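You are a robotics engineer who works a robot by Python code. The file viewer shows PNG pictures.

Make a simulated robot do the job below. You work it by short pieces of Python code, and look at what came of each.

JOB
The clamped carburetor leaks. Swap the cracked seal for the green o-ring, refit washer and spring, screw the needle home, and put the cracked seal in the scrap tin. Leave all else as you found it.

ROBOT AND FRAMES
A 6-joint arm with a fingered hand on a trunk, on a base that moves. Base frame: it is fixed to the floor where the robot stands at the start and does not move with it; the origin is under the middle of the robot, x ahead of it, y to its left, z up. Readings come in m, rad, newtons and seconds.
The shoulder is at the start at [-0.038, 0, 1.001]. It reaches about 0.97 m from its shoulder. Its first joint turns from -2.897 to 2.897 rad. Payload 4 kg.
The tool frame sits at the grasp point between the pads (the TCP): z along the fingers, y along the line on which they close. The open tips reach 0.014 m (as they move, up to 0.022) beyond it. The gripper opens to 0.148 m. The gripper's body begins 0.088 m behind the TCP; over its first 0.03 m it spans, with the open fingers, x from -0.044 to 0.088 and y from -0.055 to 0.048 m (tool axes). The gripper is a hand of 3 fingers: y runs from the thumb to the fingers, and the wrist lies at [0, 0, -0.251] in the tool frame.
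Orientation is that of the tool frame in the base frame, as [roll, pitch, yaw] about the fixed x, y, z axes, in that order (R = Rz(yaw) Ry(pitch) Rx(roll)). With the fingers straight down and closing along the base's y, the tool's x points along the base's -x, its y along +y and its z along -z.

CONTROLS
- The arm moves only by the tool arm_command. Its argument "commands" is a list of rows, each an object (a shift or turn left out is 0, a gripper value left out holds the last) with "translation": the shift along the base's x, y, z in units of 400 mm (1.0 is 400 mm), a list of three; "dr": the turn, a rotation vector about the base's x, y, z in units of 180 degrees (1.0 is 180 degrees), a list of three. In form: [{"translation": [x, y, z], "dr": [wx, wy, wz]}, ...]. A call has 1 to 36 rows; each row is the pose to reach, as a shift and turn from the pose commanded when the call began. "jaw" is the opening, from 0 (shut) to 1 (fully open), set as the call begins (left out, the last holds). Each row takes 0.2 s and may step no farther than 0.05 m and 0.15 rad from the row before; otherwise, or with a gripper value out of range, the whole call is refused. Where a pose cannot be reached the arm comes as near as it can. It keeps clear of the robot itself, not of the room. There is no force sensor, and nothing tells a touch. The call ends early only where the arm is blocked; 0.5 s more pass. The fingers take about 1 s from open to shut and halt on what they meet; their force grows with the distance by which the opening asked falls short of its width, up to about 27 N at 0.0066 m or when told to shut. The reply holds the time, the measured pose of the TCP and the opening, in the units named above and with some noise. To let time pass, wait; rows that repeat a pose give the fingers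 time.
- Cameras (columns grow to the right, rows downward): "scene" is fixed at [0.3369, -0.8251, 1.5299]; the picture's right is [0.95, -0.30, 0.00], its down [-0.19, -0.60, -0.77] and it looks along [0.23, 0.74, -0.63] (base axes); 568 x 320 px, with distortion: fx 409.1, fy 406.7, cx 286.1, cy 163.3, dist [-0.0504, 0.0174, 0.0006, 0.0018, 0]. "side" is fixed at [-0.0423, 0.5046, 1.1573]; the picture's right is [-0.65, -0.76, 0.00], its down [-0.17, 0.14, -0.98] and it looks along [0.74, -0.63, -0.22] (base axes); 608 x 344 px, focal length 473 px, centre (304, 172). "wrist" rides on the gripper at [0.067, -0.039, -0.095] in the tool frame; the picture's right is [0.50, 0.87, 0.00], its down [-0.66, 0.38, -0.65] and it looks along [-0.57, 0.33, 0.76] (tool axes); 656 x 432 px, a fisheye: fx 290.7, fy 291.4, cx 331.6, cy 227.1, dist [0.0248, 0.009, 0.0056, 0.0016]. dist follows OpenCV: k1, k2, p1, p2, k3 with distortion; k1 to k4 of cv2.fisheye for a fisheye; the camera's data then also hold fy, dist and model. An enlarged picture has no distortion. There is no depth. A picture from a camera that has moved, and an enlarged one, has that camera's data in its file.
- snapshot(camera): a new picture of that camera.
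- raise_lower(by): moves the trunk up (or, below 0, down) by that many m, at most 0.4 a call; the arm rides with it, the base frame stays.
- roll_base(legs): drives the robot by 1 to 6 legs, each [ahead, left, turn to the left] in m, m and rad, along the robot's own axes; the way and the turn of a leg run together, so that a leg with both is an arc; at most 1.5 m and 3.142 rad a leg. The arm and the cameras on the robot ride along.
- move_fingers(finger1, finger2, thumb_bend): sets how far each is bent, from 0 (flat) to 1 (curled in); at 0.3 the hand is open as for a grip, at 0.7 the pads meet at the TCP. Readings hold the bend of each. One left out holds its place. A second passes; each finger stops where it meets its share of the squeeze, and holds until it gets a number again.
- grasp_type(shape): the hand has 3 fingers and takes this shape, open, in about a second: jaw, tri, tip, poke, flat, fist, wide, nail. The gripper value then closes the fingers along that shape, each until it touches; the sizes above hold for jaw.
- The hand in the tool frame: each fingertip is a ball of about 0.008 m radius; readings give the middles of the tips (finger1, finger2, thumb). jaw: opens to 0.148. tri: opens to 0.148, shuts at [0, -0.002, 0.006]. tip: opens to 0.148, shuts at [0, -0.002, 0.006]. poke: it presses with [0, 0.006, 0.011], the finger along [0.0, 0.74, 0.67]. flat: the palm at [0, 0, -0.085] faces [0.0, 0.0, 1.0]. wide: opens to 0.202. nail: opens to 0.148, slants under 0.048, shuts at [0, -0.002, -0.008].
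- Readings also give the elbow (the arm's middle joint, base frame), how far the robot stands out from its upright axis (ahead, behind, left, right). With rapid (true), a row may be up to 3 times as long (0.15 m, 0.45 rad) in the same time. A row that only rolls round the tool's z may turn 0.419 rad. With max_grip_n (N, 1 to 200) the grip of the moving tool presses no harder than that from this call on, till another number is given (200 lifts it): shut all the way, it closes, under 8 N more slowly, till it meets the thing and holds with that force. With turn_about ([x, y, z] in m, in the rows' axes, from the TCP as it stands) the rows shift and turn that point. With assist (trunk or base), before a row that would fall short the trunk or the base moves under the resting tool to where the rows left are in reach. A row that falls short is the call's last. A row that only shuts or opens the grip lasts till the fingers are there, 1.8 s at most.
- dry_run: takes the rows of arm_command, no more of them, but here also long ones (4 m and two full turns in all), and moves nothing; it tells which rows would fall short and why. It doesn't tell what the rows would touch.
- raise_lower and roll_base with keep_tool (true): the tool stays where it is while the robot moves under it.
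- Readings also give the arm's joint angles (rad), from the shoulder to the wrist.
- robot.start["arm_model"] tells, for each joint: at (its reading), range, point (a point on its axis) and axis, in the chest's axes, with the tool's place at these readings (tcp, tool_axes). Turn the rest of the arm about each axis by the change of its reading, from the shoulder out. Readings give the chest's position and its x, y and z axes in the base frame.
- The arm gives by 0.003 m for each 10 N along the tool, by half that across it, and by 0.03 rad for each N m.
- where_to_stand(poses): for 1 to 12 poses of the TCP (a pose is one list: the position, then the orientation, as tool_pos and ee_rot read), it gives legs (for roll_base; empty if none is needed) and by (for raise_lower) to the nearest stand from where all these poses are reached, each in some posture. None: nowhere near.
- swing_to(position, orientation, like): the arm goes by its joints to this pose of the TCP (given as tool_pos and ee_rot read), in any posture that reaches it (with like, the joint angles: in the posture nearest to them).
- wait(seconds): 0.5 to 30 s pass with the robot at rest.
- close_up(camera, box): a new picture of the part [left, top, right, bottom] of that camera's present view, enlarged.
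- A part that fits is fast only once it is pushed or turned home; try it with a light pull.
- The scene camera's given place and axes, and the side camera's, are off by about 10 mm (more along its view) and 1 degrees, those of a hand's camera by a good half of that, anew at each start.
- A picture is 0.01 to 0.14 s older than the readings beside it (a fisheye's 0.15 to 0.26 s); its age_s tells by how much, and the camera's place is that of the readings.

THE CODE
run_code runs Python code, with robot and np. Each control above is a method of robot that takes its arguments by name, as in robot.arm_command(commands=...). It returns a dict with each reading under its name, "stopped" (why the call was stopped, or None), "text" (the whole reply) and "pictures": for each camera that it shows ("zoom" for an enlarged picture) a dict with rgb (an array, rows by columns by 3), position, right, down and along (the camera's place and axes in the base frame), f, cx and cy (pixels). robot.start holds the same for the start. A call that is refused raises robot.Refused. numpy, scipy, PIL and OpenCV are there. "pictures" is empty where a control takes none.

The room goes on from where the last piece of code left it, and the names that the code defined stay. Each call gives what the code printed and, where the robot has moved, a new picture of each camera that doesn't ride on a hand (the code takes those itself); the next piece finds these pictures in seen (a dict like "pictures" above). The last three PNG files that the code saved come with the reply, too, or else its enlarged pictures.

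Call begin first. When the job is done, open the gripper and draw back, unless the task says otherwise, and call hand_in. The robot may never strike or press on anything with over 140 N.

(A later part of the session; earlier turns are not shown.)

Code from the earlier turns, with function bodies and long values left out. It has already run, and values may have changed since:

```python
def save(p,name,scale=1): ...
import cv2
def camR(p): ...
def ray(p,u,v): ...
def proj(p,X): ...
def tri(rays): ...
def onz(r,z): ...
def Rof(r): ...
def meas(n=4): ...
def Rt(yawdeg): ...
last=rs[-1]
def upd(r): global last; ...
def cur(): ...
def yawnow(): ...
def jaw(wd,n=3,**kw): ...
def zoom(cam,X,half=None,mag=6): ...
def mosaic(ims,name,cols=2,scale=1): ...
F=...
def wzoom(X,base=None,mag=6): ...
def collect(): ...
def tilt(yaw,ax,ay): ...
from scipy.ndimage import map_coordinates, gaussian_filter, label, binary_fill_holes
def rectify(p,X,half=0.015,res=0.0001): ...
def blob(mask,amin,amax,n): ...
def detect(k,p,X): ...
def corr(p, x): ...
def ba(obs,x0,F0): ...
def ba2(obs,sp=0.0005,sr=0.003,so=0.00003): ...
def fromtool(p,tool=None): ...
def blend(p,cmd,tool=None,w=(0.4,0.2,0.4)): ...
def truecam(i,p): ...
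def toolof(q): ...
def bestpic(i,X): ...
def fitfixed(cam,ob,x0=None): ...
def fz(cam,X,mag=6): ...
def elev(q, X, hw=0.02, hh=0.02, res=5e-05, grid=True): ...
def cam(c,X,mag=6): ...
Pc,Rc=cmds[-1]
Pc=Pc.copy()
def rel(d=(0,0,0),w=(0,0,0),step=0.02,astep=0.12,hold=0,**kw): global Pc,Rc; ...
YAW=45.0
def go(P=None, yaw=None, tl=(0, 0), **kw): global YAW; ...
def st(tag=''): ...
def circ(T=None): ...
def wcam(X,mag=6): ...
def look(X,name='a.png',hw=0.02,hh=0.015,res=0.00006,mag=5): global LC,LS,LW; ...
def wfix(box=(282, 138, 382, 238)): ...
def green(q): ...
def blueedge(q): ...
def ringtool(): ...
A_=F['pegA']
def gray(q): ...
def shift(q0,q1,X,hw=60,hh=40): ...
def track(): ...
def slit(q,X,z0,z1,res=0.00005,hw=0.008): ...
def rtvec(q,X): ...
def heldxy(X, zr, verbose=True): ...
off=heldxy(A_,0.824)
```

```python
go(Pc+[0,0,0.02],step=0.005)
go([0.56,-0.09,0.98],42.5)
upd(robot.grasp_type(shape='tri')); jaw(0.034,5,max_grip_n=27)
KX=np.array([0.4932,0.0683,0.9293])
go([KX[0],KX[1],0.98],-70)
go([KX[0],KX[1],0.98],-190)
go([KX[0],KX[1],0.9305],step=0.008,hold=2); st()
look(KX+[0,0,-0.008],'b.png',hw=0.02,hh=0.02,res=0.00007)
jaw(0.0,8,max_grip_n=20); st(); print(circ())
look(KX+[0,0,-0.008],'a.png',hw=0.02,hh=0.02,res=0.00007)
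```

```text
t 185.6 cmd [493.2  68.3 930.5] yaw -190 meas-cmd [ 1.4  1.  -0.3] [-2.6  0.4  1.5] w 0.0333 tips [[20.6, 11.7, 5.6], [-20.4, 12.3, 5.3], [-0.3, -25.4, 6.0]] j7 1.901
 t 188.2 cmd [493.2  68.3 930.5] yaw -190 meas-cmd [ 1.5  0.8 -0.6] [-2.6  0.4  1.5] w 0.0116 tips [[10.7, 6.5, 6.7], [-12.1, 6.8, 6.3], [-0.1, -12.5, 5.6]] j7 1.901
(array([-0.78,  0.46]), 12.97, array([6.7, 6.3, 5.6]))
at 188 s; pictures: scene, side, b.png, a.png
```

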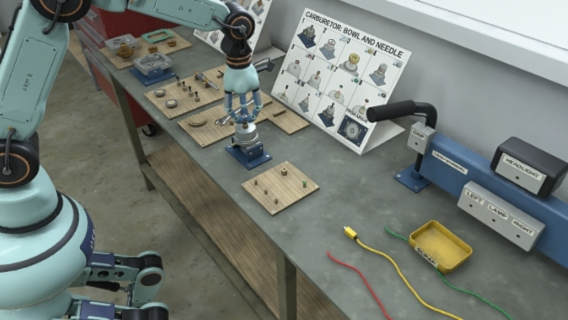

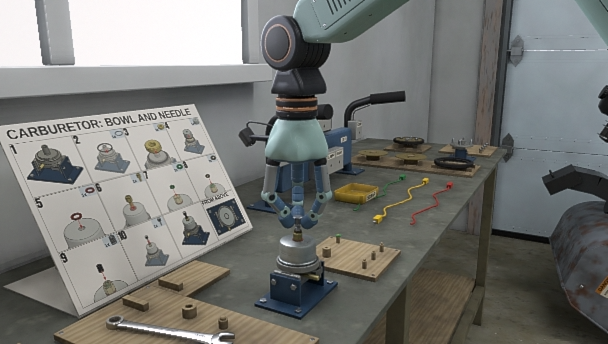

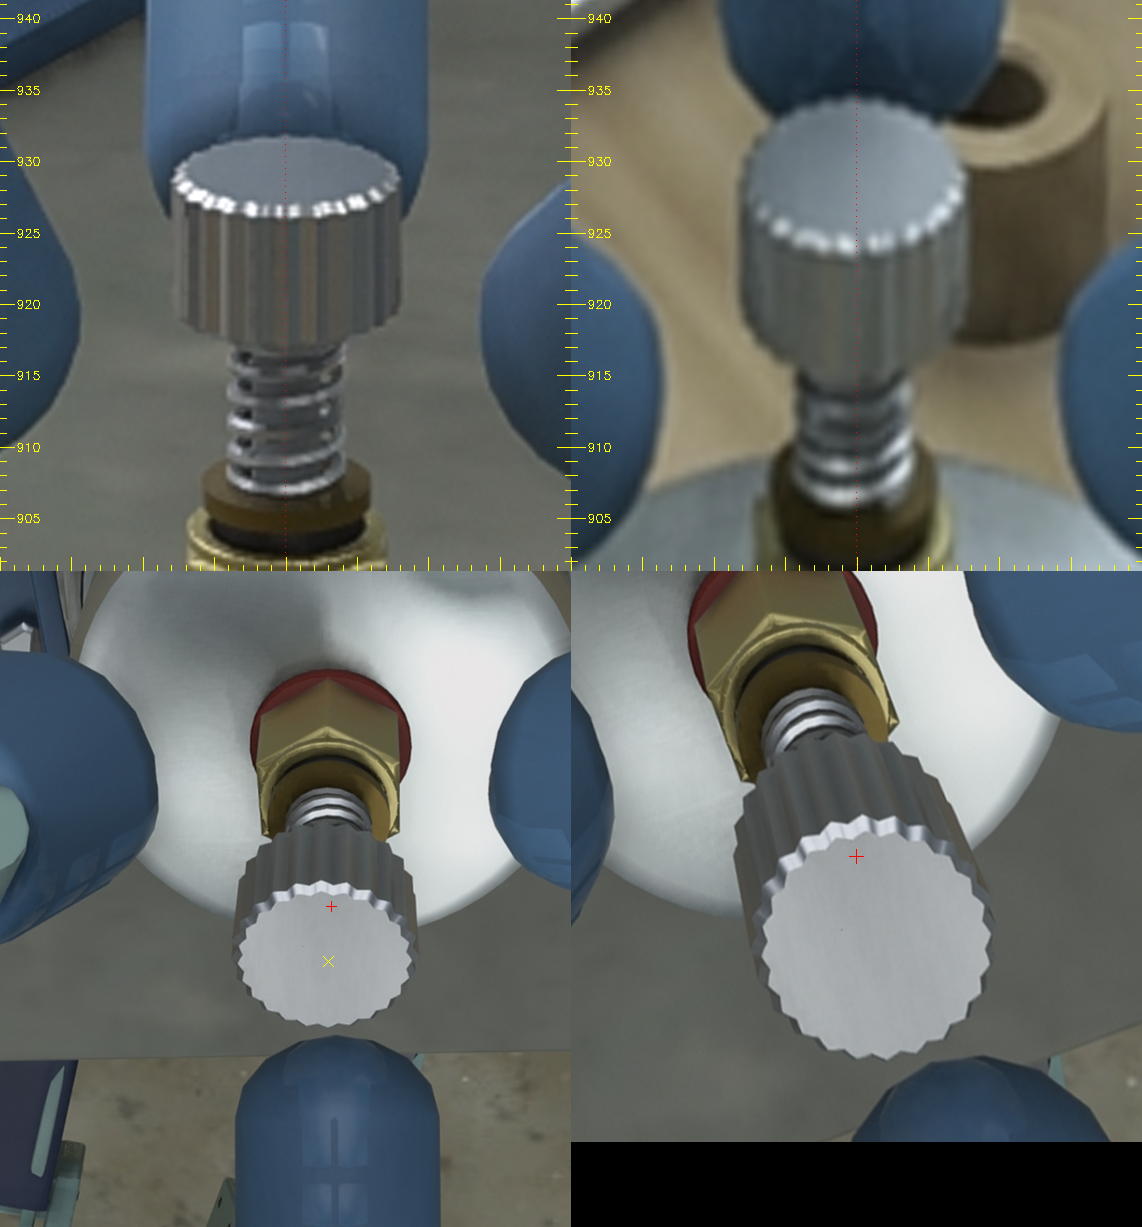

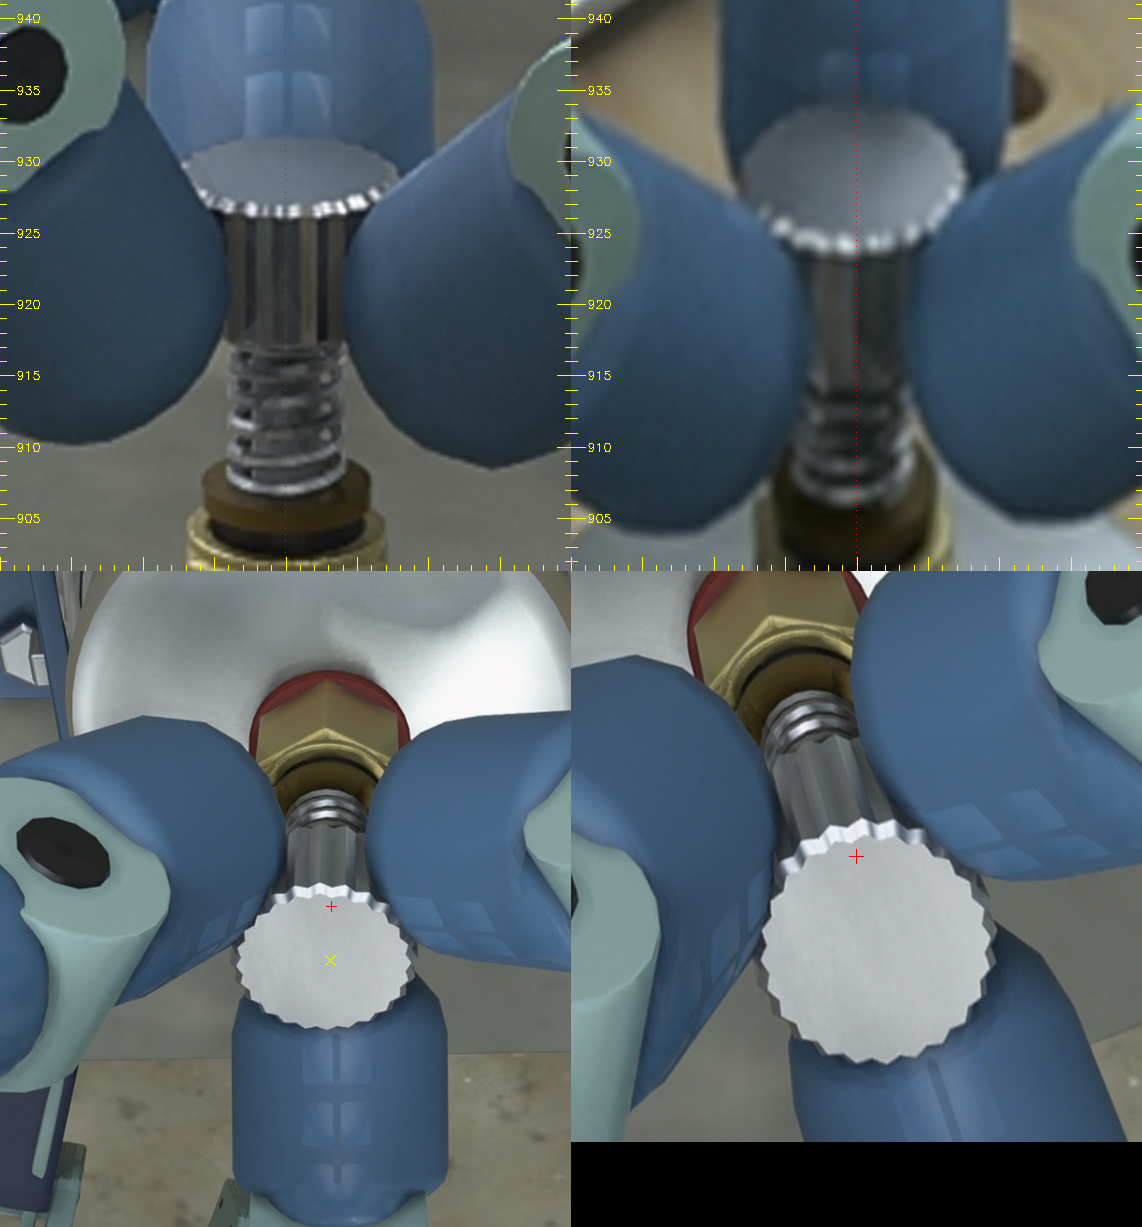

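```python
def knobtool(z0=0.001):
    # knob top in the wrist picture, rectified in the tool frame: centre, radius, knurl phase
    q=wfix((282,150,382,250)); im,back=rectify(q,[0,0,z0],0.012,0.00005)
    f=gaussian_filter(im.astype(float),(1,1,0)); n=im.shape[0]
    c=f[n//2-30:n//2+30,n//2-30:n//2+30].reshape(-1,3).mean(0)
    m=np.abs(f-c).max(2)<22; L,k=label(m); m=binary_fill_holes(L==L[n//2,n//2])
    m=cv2.morphologyEx(m.astype(np.uint8),cv2.MORPH_OPEN,np.ones((7,7),np.uint8))>0
    rr,cc=np.nonzero(m); cy,cx=rr.mean(),cc.mean(); R=np.sqrt(m.sum()/np.pi)
    th=np.radians(np.arange(0,360,0.5)); rad=np.arange(R-14,R+16,1.0)
    g=f.mean(2); pol=map_coordinates(g,[cy+rad[:,None]*np.sin(th),cx+rad[:,None]*np.cos(th)],order=1)
    rprof=map_coordinates(m.astype(float),[cy+rad[:,None]*np.sin(th),cx+rad[:,None]*np.cos(th)],order=1).sum(0)
    sp=np.fft.rfft(rprof); N=np.argmax(np.abs(sp[15:40]))+15
    return dict(c=back(cx,cy)[:2]*1000,R=R*0.05,N=N,ph=float(np.degrees(-np.angle(sp[24]))/24),im=im)
KREF=elev(cam('side',KX),KX,0.012,0.012,0.00005,grid=False)
def knobz(zg=None):
    X=KX.copy(); X[2]=zg or KX[2]
    im=elev(cam('side',X),X,0.012,0.012,0.00005,grid=False)
    # far rim of the knob's top against the blue finger, and the bright near rim
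    f=gaussian_filter(im.astype(float),(1,6,0))[:,240]
    g=f.mean(1); i=np.argmax(g[200:360])+200
    w=np.clip(g[i-12:i+13]-g[i]*0.75,0,None); r=(w*np.arange(i-12,i+13)).sum()/w.sum()
    return X[2]*1000+(240-r)*0.05+2.75,im
def rep(tag=''):
    k=knobtool(); print(tag,'yaw',YAW,'c',np.round(k['c'],2),'R',round(k['R'],2),'N',k['N'],'ph',round(k['ph'],2),'w',last['grip_width'],'m-c',np.round((cur()[0]-Pc)*1000,1),np.round((cur()[1]*Rc.inv()).as_rotvec()*1000,1)); return k
ims=[rep()['im']]; print(knobz()[0])
for y in [-185,-178,-165,-130,-70]:
    go(None,y,astep=0.08,hold=2); ims.append(rep()['im'])
print(knobz()[0])
mosaic(ims,'b.png',3,0.8)
look(KX+[0,0,-0.008],'a.png',hw=0.02,hh=0.02,res=0.00007)
```

```text
yaw -190 c [-1.2  -0.07] R 7.27 N 24 ph 0.27 w 0.0116 m-c [ 1.5  0.8 -0.6] [-2.6  0.4  1.5]
929.2854511324816
 yaw -185 c [0.06 1.75] R 5.54 N 18 ph -4.23 w 0.0116 m-c [ 1.7  0.7 -0.7] [-2.7 -0.8 -2.7]
 yaw -178 c [-0.75  0.8 ] R 4.56 N 17 ph -2.75 w 0.0115 m-c [ 2.4 -0.4 -1.3] [-3.6 -0.1  5.1]
 yaw -165 c [-1.17 -3.85] R 7.55 N 18 ph -5.31 w 0.0116 m-c [ 2.5 -0.1 -1.5] [ 4.2  2.2 -1.8]
 yaw -130 c [-0.5  -0.46] R 7.23 N 24 ph 6.63 w 0.011 m-c [ 1.8  0.7 -0.2] [-3.4  2.1 -2.7]
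 yaw -70 c [0.01 0.61] R 6.57 N 21 ph -5.81 w 0.0109 m-c [-1.1  0.6 -0.4] [ 1.7  1.2 -5.9]
929.6581174490499
at 199 s; pictures: scene, side, b.png, a.png
```

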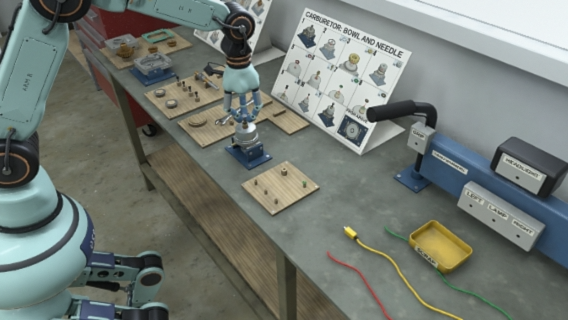

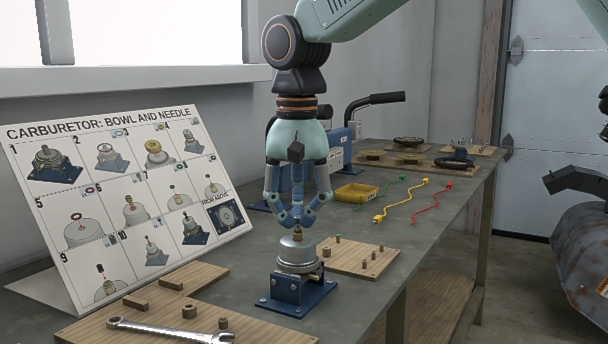

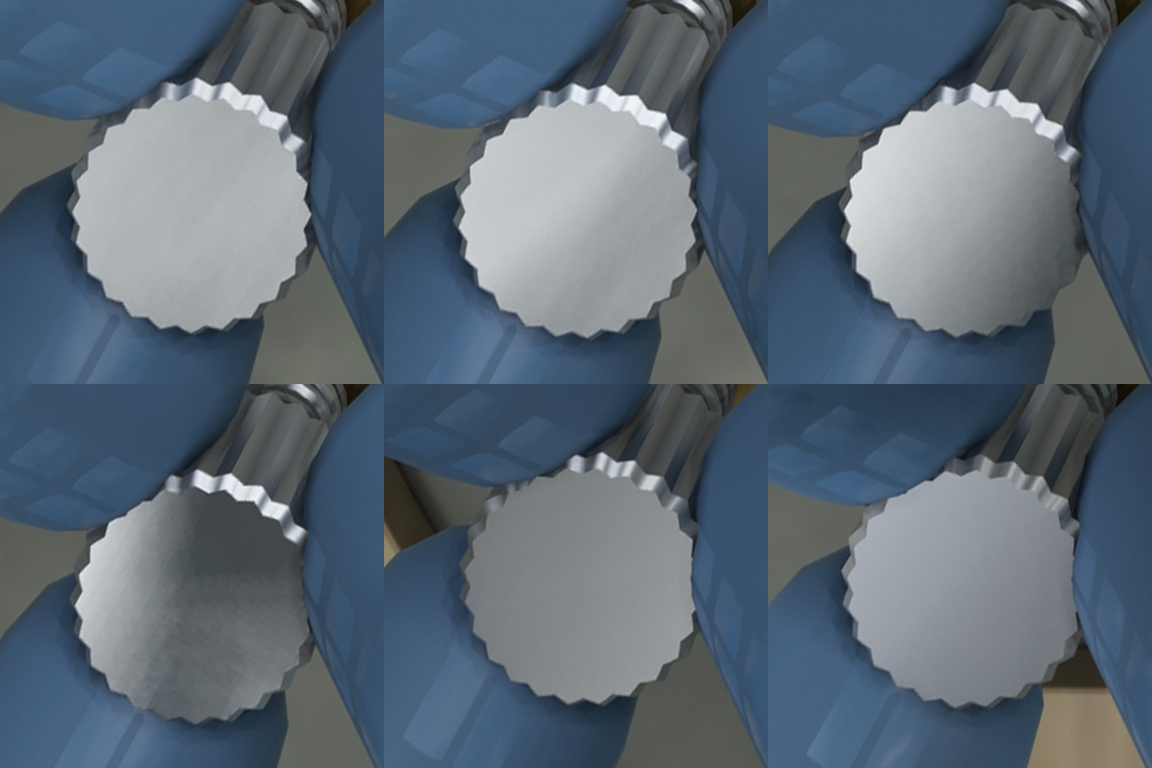

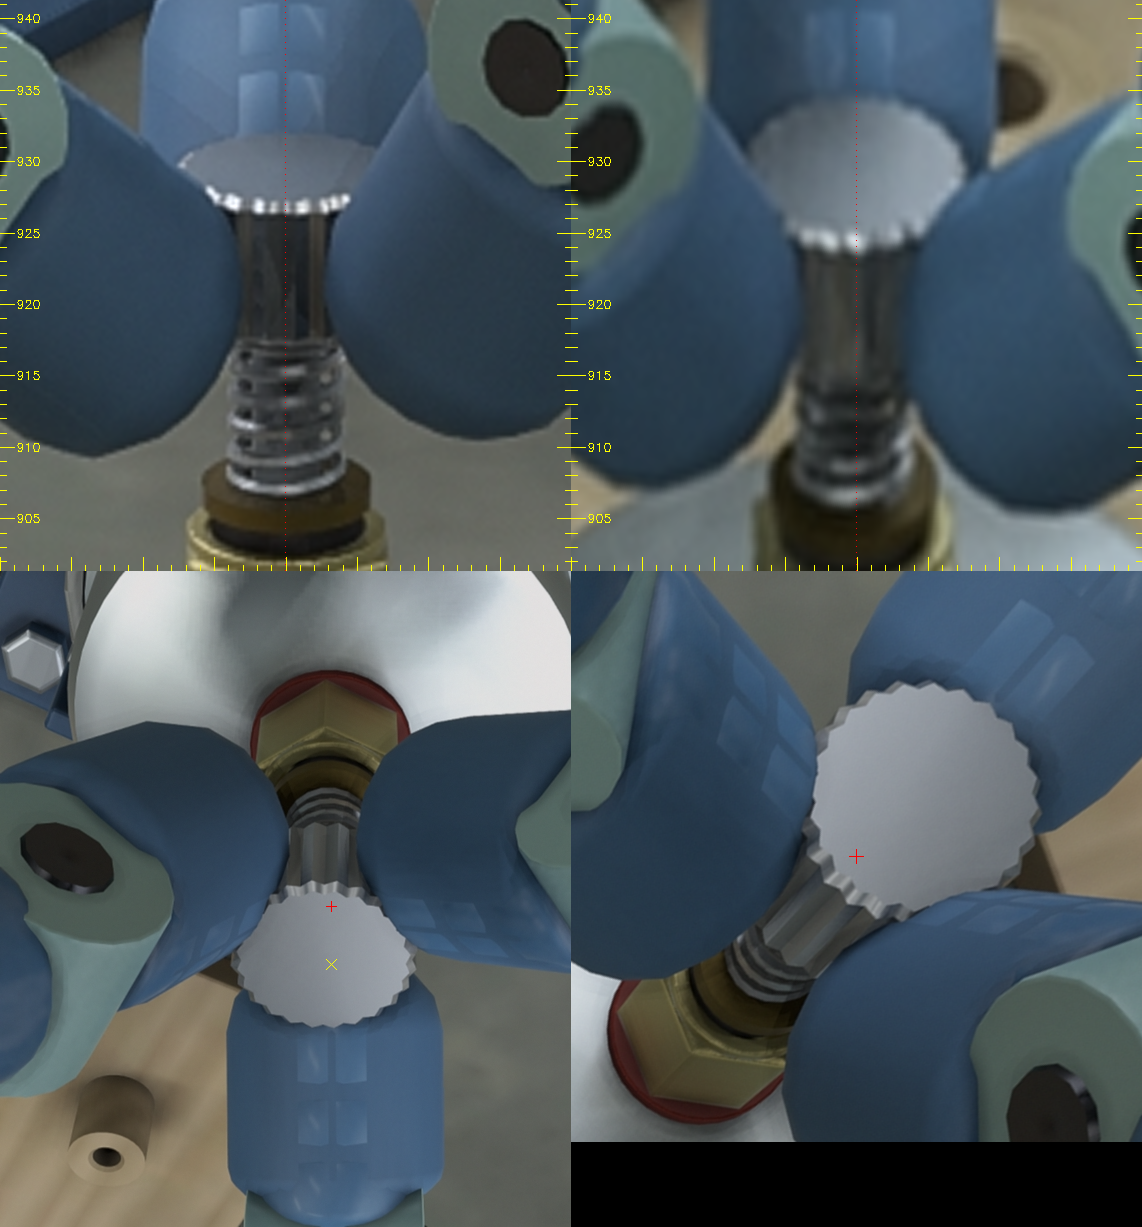

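```python
turned=120
go(Pc+[0,0,0.0006],50,astep=0.14,hold=2); turned+=120
z0=knobz(0.930)[0]; print('turned',turned,'z',round(z0,2)); st()
def stroke(zk,dz=0.0007):
    global turned
    jaw(0.03,4)
    go([KX[0],KX[1],zk/1000+0.001],-190,astep=0.3,hold=1)
    jaw(0.0,7,max_grip_n=12)
    go(Pc+[0,0,dz],50,astep=0.2,hold=2); turned+=240
    z0=knobz(zk/1000+dz)[0]
    rel([0,0,0.0015],hold=2); z1=knobz(z0/1000+0.0007)[0]
    print('turned',turned,'z',round(z0,2),'pulled',round(z1,2),'w',last['grip_width'])
    return z0,z1
for i in range(2):
    z0,z1=stroke(z0)
    if z1-z0>0.5: break
    rel([0,0,-0.0015],hold=1)
look(KX+[0,0,-0.008],'a.png',hw=0.02,hh=0.02,res=0.00007)
```

```text
turned 240 z 929.86
 t 202.5 cmd [493.2  68.3 931.1] yaw 50 meas-cmd [-0.3 -0.5 -1.2] [1.9 7.  0.9] w 0.0115 tips [[11.4, 6.4, 5.6], [-11.5, 6.6, 6.8], [-0.1, -12.1, 4.9]] j7 -2.295
turned 480 z 930.38 pulled 930.4 w 0.0089
turned 720 z 930.92 pulled 930.93 w 0.0094
at 232 s; pictures: scene, side, a.png
```

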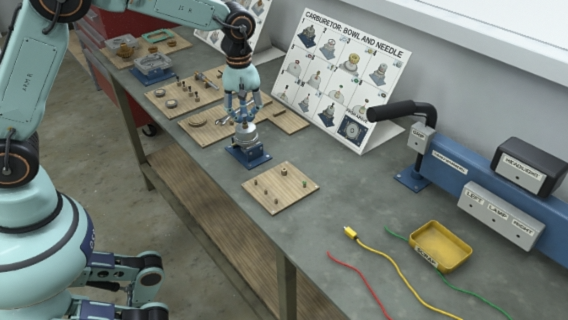

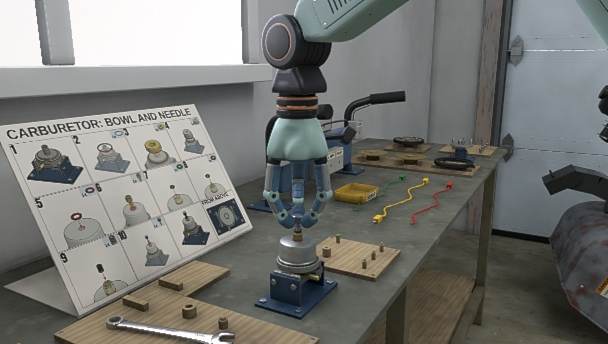

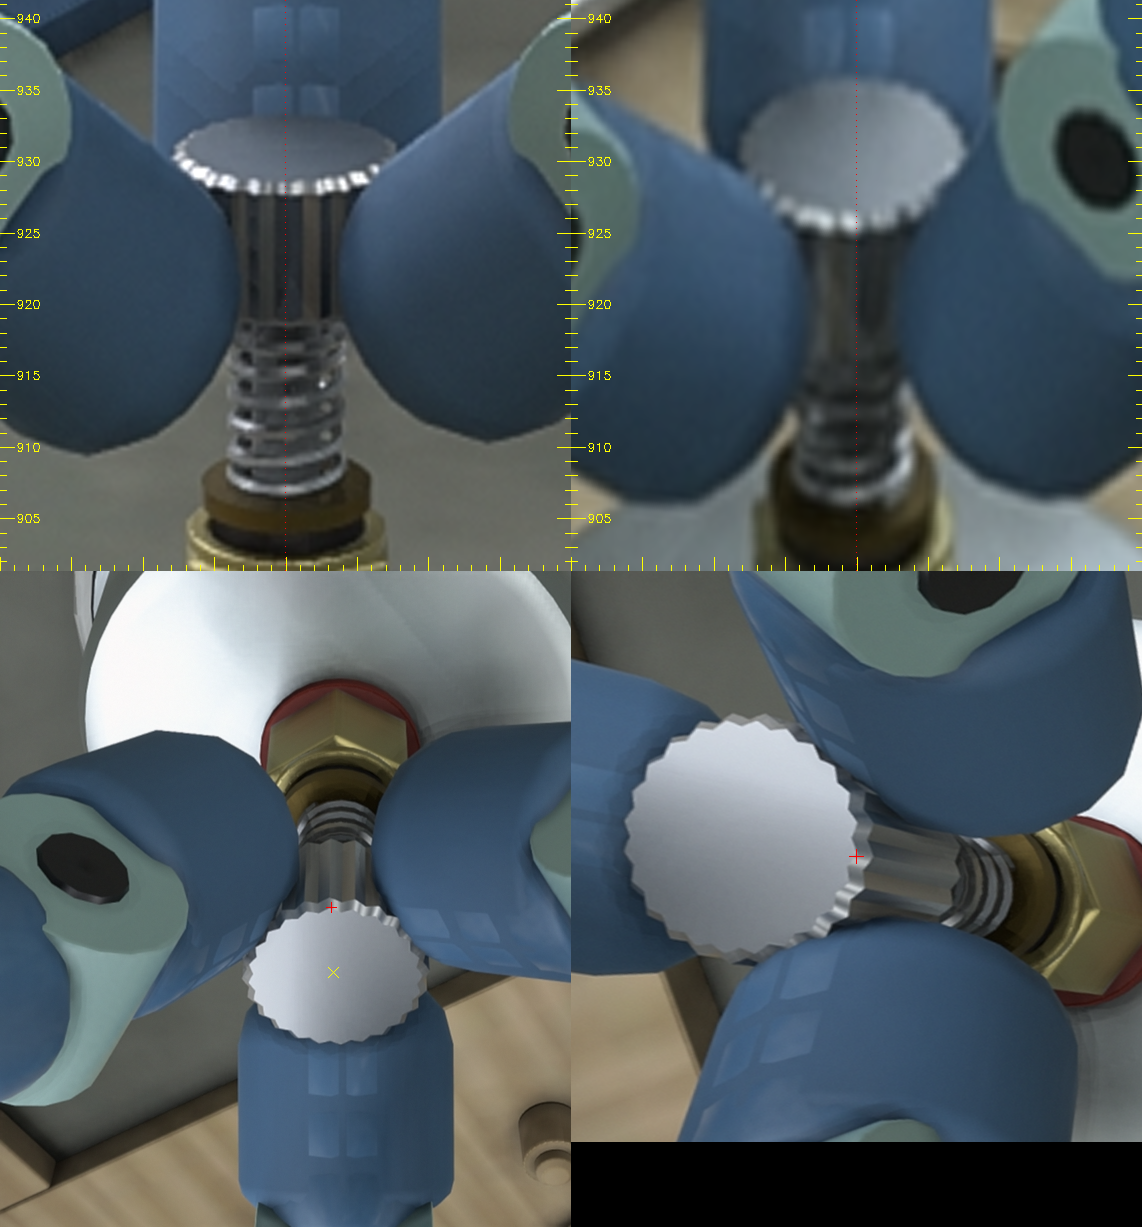

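```python
for i in range(5):
    zp=z0
    z0,z1=stroke(z0,0.0006)
    if z1-z0>0.5 or abs(z0-zp-0.53)>0.25: break
    rel([0,0,-0.0015],hold=1)
st()
look(KX+[0,0,-0.008],'a.png',hw=0.02,hh=0.02,res=0.00007)
```

```text
turned 960 z 931.4 pulled 931.41 w 0.0114
turned 1200 z 931.9 pulled 931.98 w 0.0116
turned 1440 z 932.52 pulled 932.57 w 0.0108
turned 1680 z 934.04 pulled 936.9 w 0.0147
 t 292.0 cmd [493.2  68.3 935.6] yaw 50.0 meas-cmd [ 1.2 -0.5  0.5] [ 1.7  2.  -1.1] w 0.0147 tips [[10.3, 6.1, 4.6], [-12.0, 7.4, 5.5], [0.1, -12.9, 4.0]] j7 -2.295
at 292 s; pictures: scene, side, a.png
```

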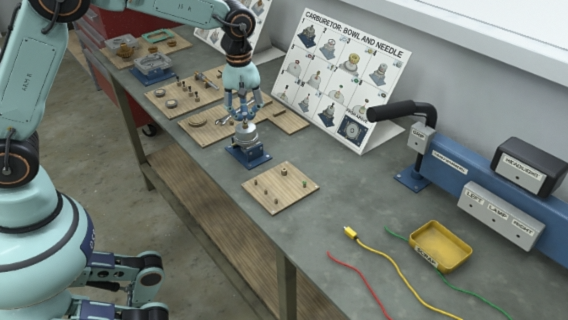

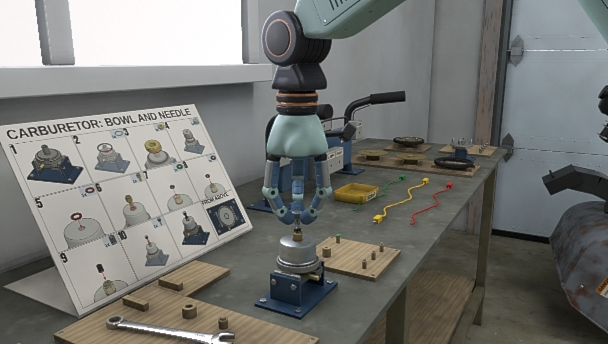

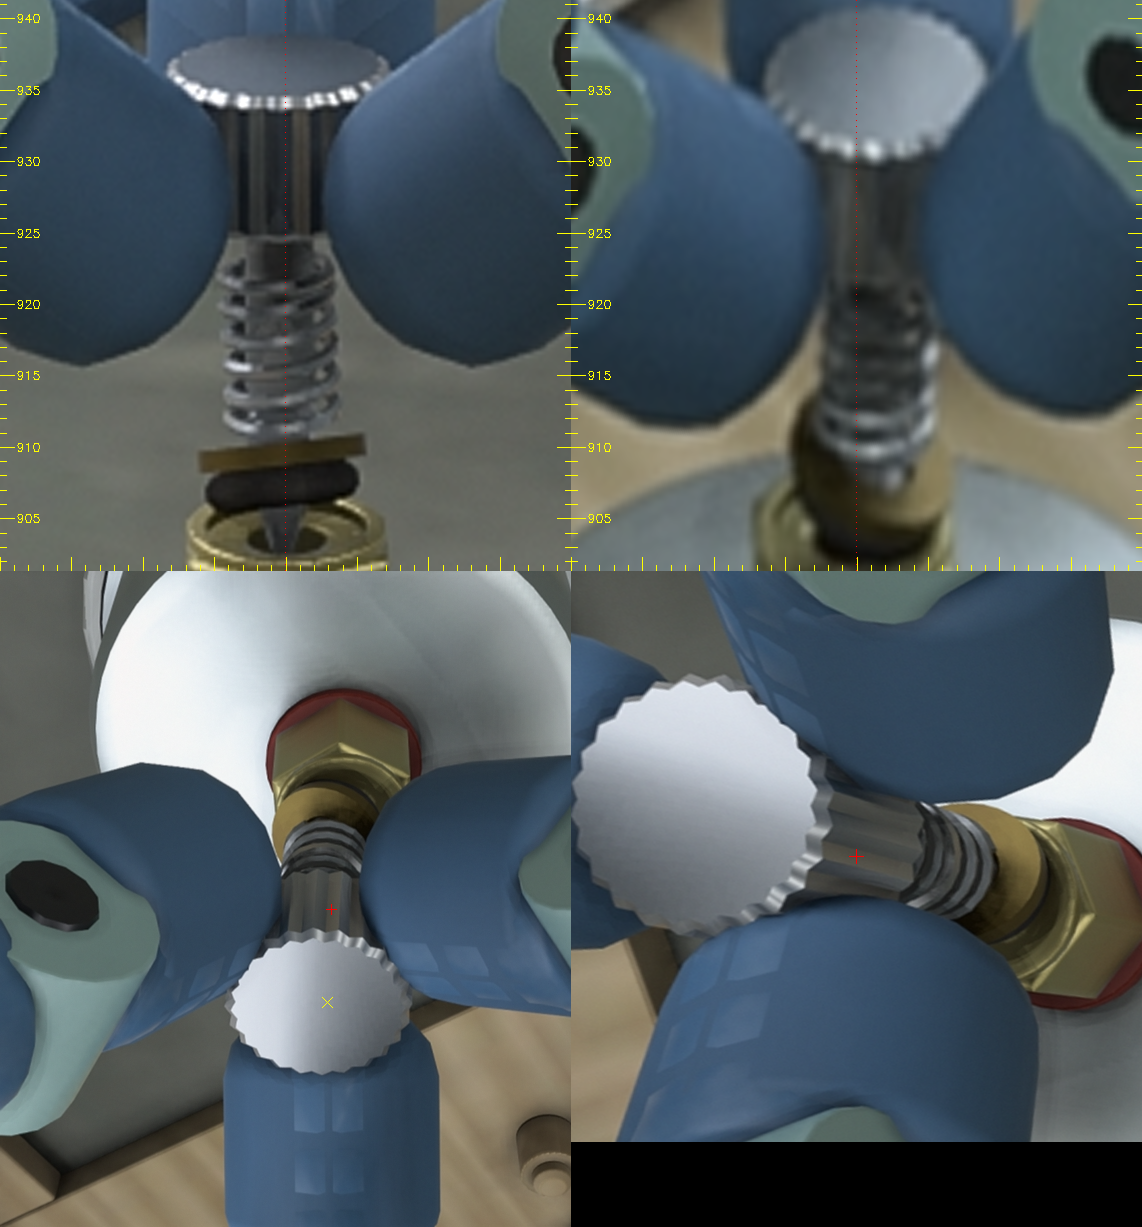

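```python
upd(robot.wait(seconds=1.5)); st()
look(KX+[0,0,-0.017],'a.png',hw=0.014,hh=0.016,res=0.00004,mag=6)
```

```text
t 293.5 cmd [493.2  68.3 935.6] yaw 50.0 meas-cmd [ 1.1 -0.4  0.4] [ 0.1  3.3 -1.1] w 0.0147 tips [[10.3, 6.1, 4.6], [-12.0, 7.4, 5.5], [0.1, -12.9, 4.0]] j7 -2.295
at 294 s; pictures: scene, side, a.png
```

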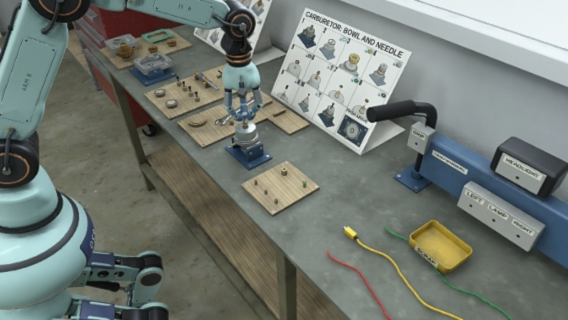

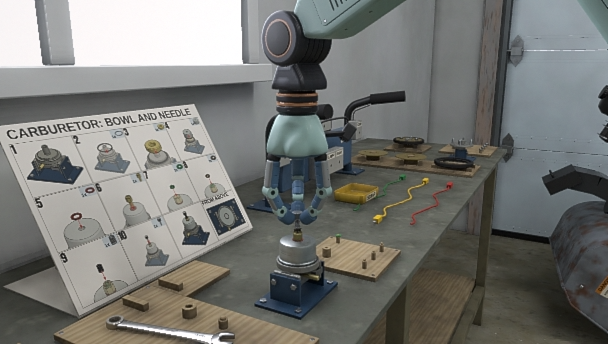

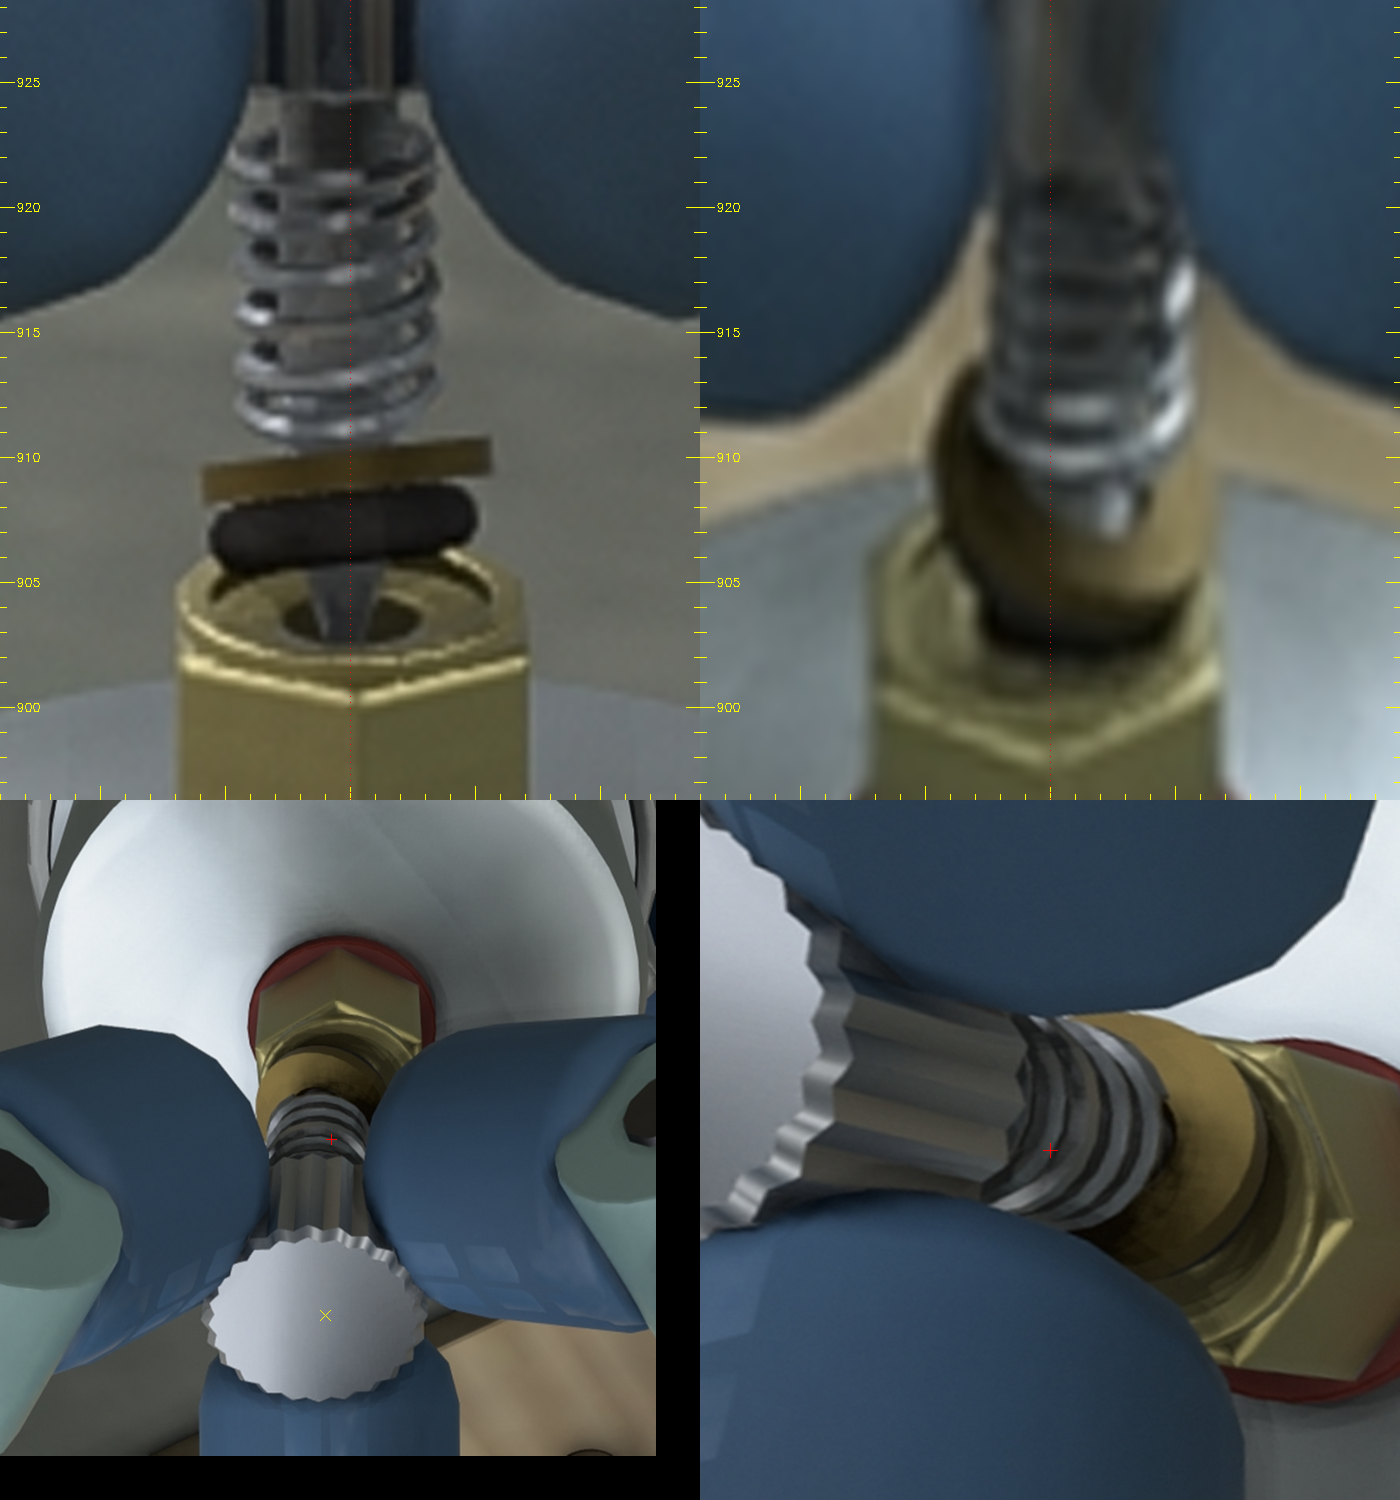

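```python
class Tracker:
    def __init__(s,X,hw=45,hh=28):
        s.X0=np.array(X,float); s.P0=Pc.copy(); s.hw=hw; s.hh=hh
        s.ref={c:cam(c,s.X0) for c in ['side','scene']}
    def __call__(s):
        rs=[];ms=[]; Xg=s.X0+Pc-s.P0
        for c in s.ref:
            q=cam(c,Xg); k=1 if c=='side' else 0.62
            uv,m=shift(s.ref[c],q,s.X0,int(s.hw*k),int(s.hh*k)); rs.append(ray(q,*uv)); ms.append(round(m,3))
        X,e=tri(rs); s.q=(ms,round(e[0]*1000,2)); return X
AX=np.array([0.4931,0.0682])
TK=Tracker([AX[0]+0.00143,AX[1]-0.00053,0.9345])
def servo(T,goal,tolxy=0.0003,tolz=0.0006,n=8,gain=0.8,verbose=True):
    for i in range(n+1):
        X=T(); e=np.array(goal)-X
        if verbose: print('  err',np.round(-e*1000,2),getattr(T,'q',''))
        okxy=np.linalg.norm(e[:2])<tolxy; okz=abs(e[2])<tolz
        if okxy and okz: return True
        if i==n: return False
        d=e*gain
        if okz: d[2]*=0.3
        rel(np.clip(d,-0.002,0.002),step=0.0007,hold=2)
servo(TK,[AX[0],AX[1],0.9345]); st()
look(KX+[0,0,-0.017],'a.png',hw=0.014,hh=0.016,res=0.00005,mag=6)
```

```text
err [ 1.43 -0.53 -0.  ] ([0.999, 1.0], 0.0)
  err [ 0.54 -0.25 -0.12] ([0.97, 0.99], 0.04)
  err [ 0.52 -0.22 -0.12] ([0.971, 0.986], 0.02)
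  err [-0.63 -0.1  -0.19] ([0.947, 0.973], 0.07)
  err [-0.67 -0.07 -0.17] ([0.932, 0.956], 0.12)
  err [ 0.71  0.66 -0.12] ([0.982, 0.969], 0.05)
  err [ 0.73  0.66 -0.14] ([0.964, 0.973], 0.05)
  err [ 0.38 -0.27 -0.2 ] ([0.969, 0.984], 0.03)
  err [-0.52  0.06 -0.21] ([0.955, 0.983], 0.12)
 t 299.7 cmd [490.8  68.4 935.9] yaw 50.0 meas-cmd [ 0.8  1.  -0.9] [ 1.7  2.  -1.1] w 0.0142 tips [[9.7, 6.7, 5.0], [-11.8, 6.4, 4.9], [0.1, -12.9, 4.0]] j7 -2.292
at 300 s; pictures: scene, side, a.png
```

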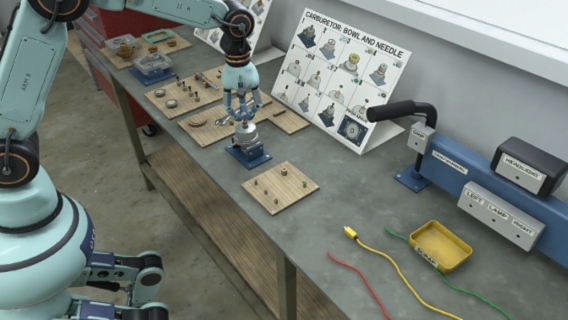

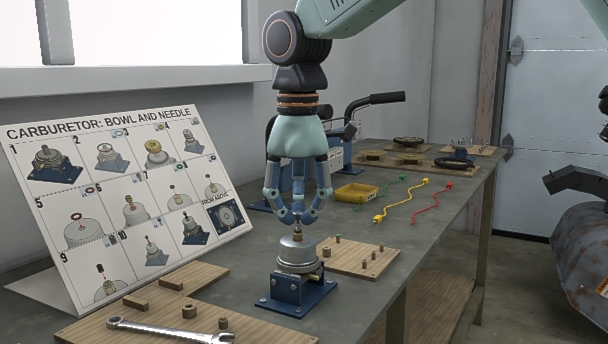

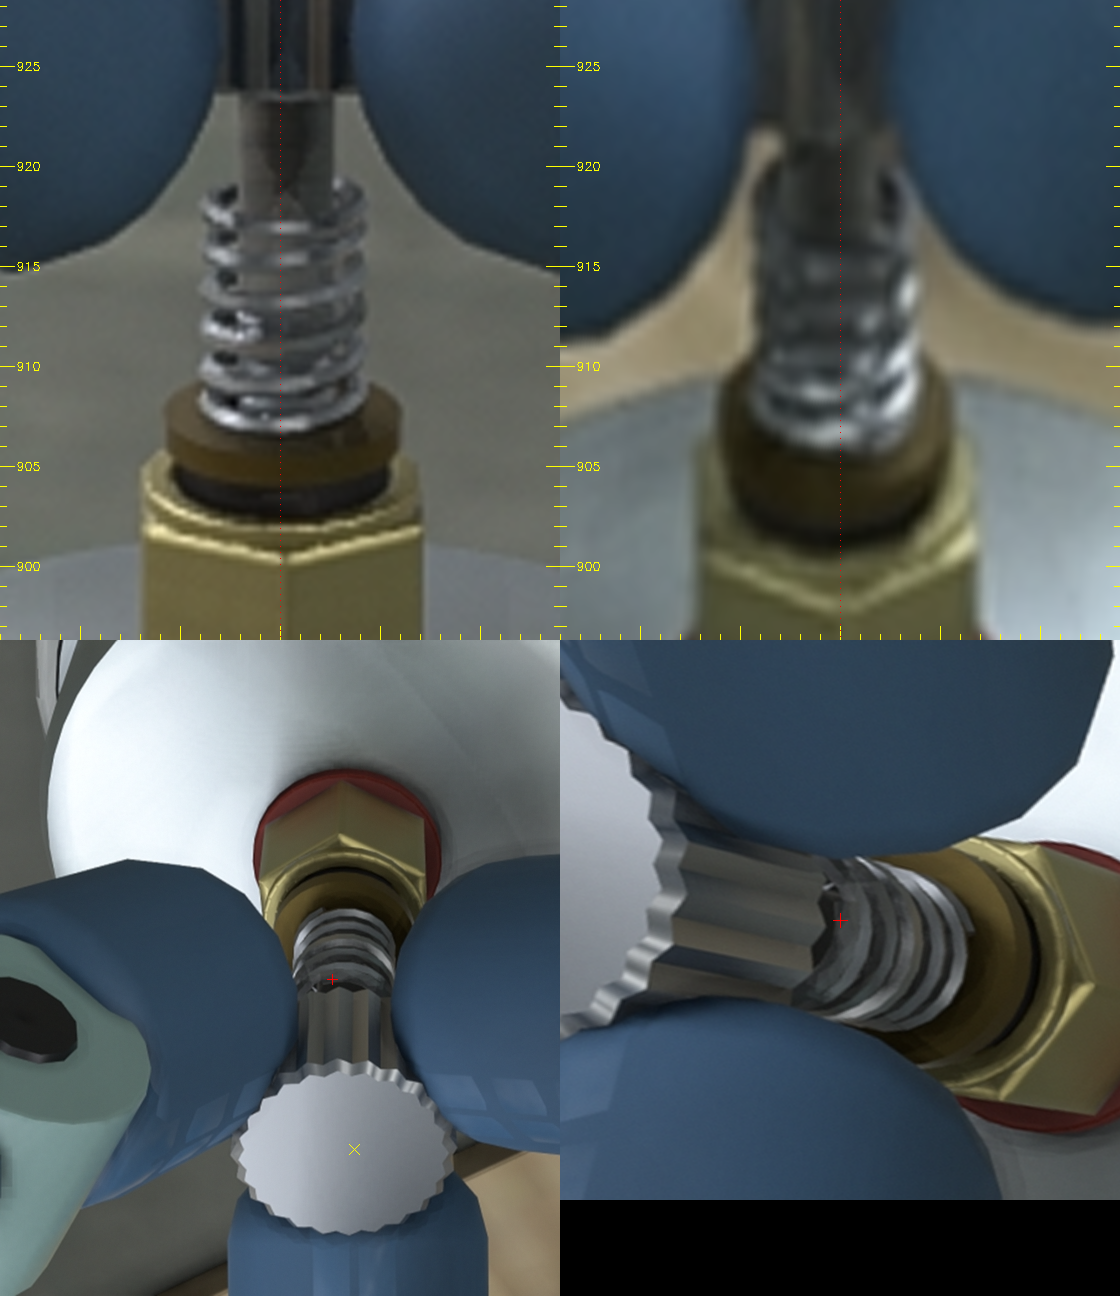

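```python
ims=[]
rel([0.0003,0,0.002],step=0.001,hold=1)
for i in range(9):
    X=TK(); e=AX-X[:2]; print(np.round((X-[AX[0],AX[1],0.9345])*1000,2),TK.q)
    if i%2==0: ims.append(elev(cam('side',[AX[0],AX[1],0.918]),[AX[0],AX[1],0.918],0.011,0.018,0.00008))
    if np.linalg.norm(e)>0.0011: print('off axis'); break
    rel([e[0]*0.35,e[1]*0.35,0.0025],step=0.00125,hold=1)
st()
mosaic(ims,'b.png',5)
look(KX+[0,0,-0.01],'a.png',hw=0.014,hh=0.02,res=0.00006,mag=6)
```

```text
[-0.64 -0.21  1.55] ([0.94, 0.959], 0.11)
[-0.56 -0.49  4.2 ] ([0.951, 0.94], 0.11)
[0.37 0.12 6.41] ([0.976, 0.939], 0.1)
[0.34 0.03 8.41] ([0.954, 0.964], 0.1)
[-0.2   0.26 12.39] ([0.966, 0.957], 0.07)
[-0.21  0.24 14.22] ([0.957, 0.963], 0.05)
[-0.29  0.19 16.15] ([0.962, 0.943], 0.03)
[-0.41  0.18 19.45] ([0.952, 0.943], 0.05)
[ 0.68 -0.12 21.61] ([0.962, 0.925], 0.0)
 t 309.3 cmd [491.4  68.3 960.4] yaw 50.0 meas-cmd [ 1.8 -0.7 -2.6] [ 1.7  2.  -1.1] w 0.0142 tips [[11.1, 5.9, 5.0], [-11.9, 6.7, 4.6], [-0.6, -14.2, 5.3]] j7 -2.293
at 309 s; pictures: scene, side, b.png, a.png
```

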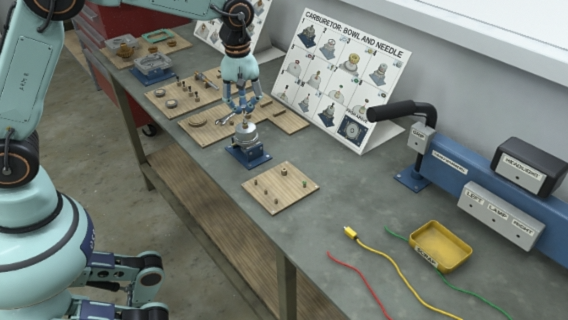

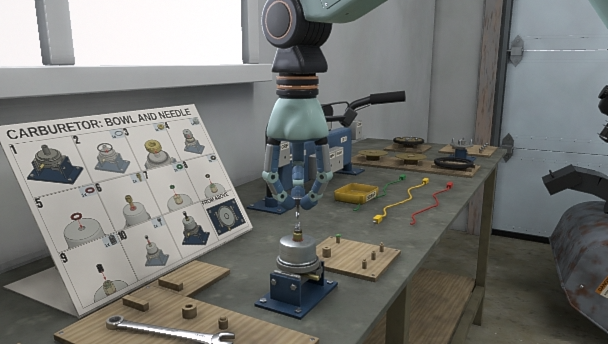

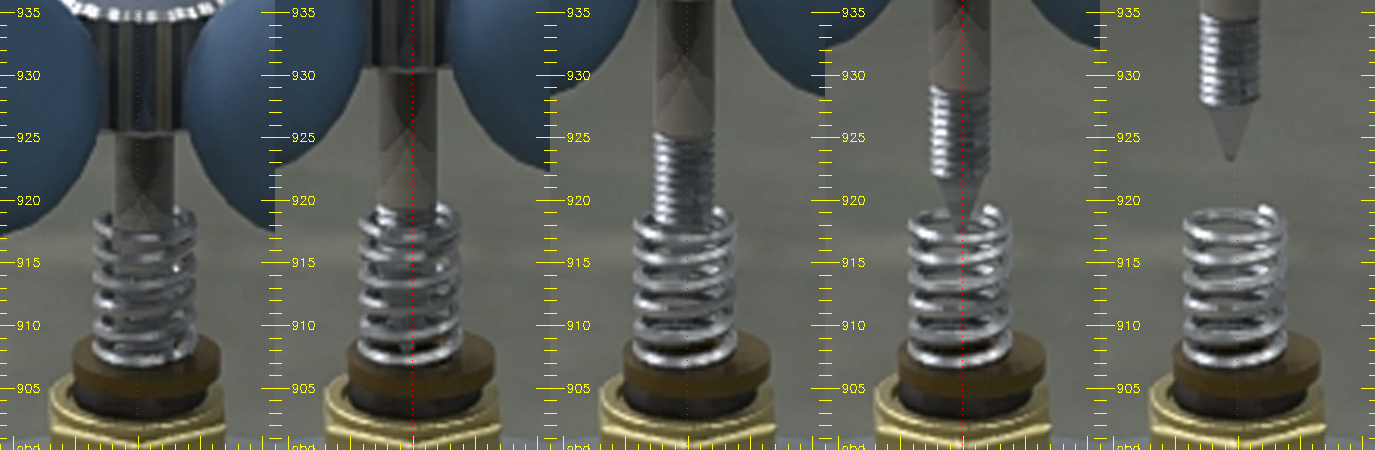

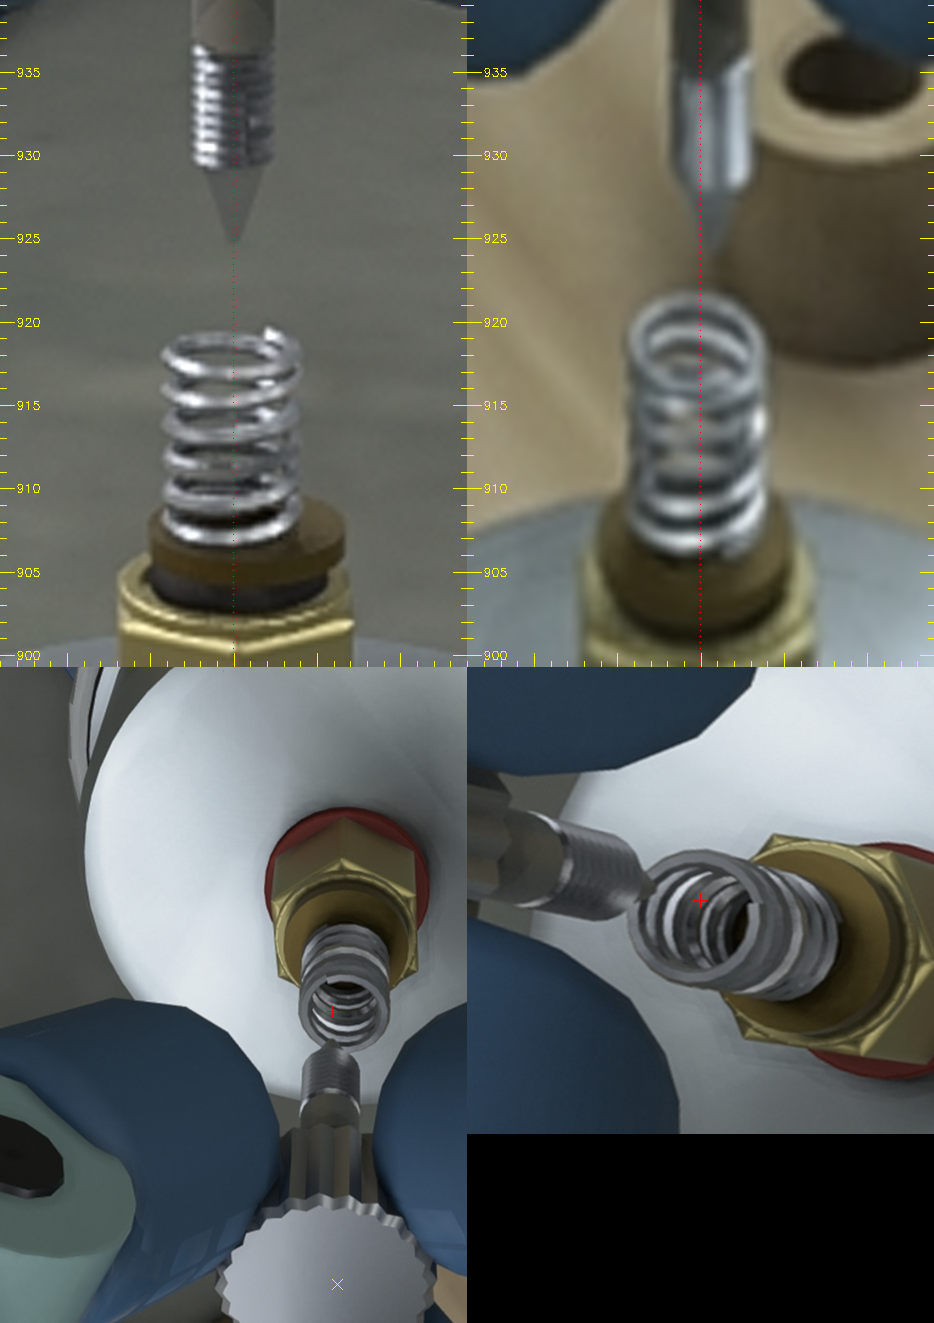

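```python
rel([0,0,0.025],step=0.008)
H=F['holder']
go([H[0]-0.0012,H[1],0.985],45,step=0.015)
go([H[0]-0.0012,H[1],0.88],step=0.015)
go([H[0]-0.0012,H[1],0.866],step=0.005,hold=2); st()
look(H+[0,0,0.013],'a.png',hw=0.016,hh=0.022,res=0.00006,mag=6)
```

```text
t 315.8 cmd [559.5 -55.6 866. ] yaw 45 meas-cmd [ 2.  -1.1 -0.2] [ 1.1 -0.3  4.2] w 0.0142 tips [[11.1, 5.9, 5.0], [-12.0, 6.9, 4.8], [-0.6, -14.2, 5.3]] j7 -2.468
at 316 s; pictures: scene, side, a.png
```

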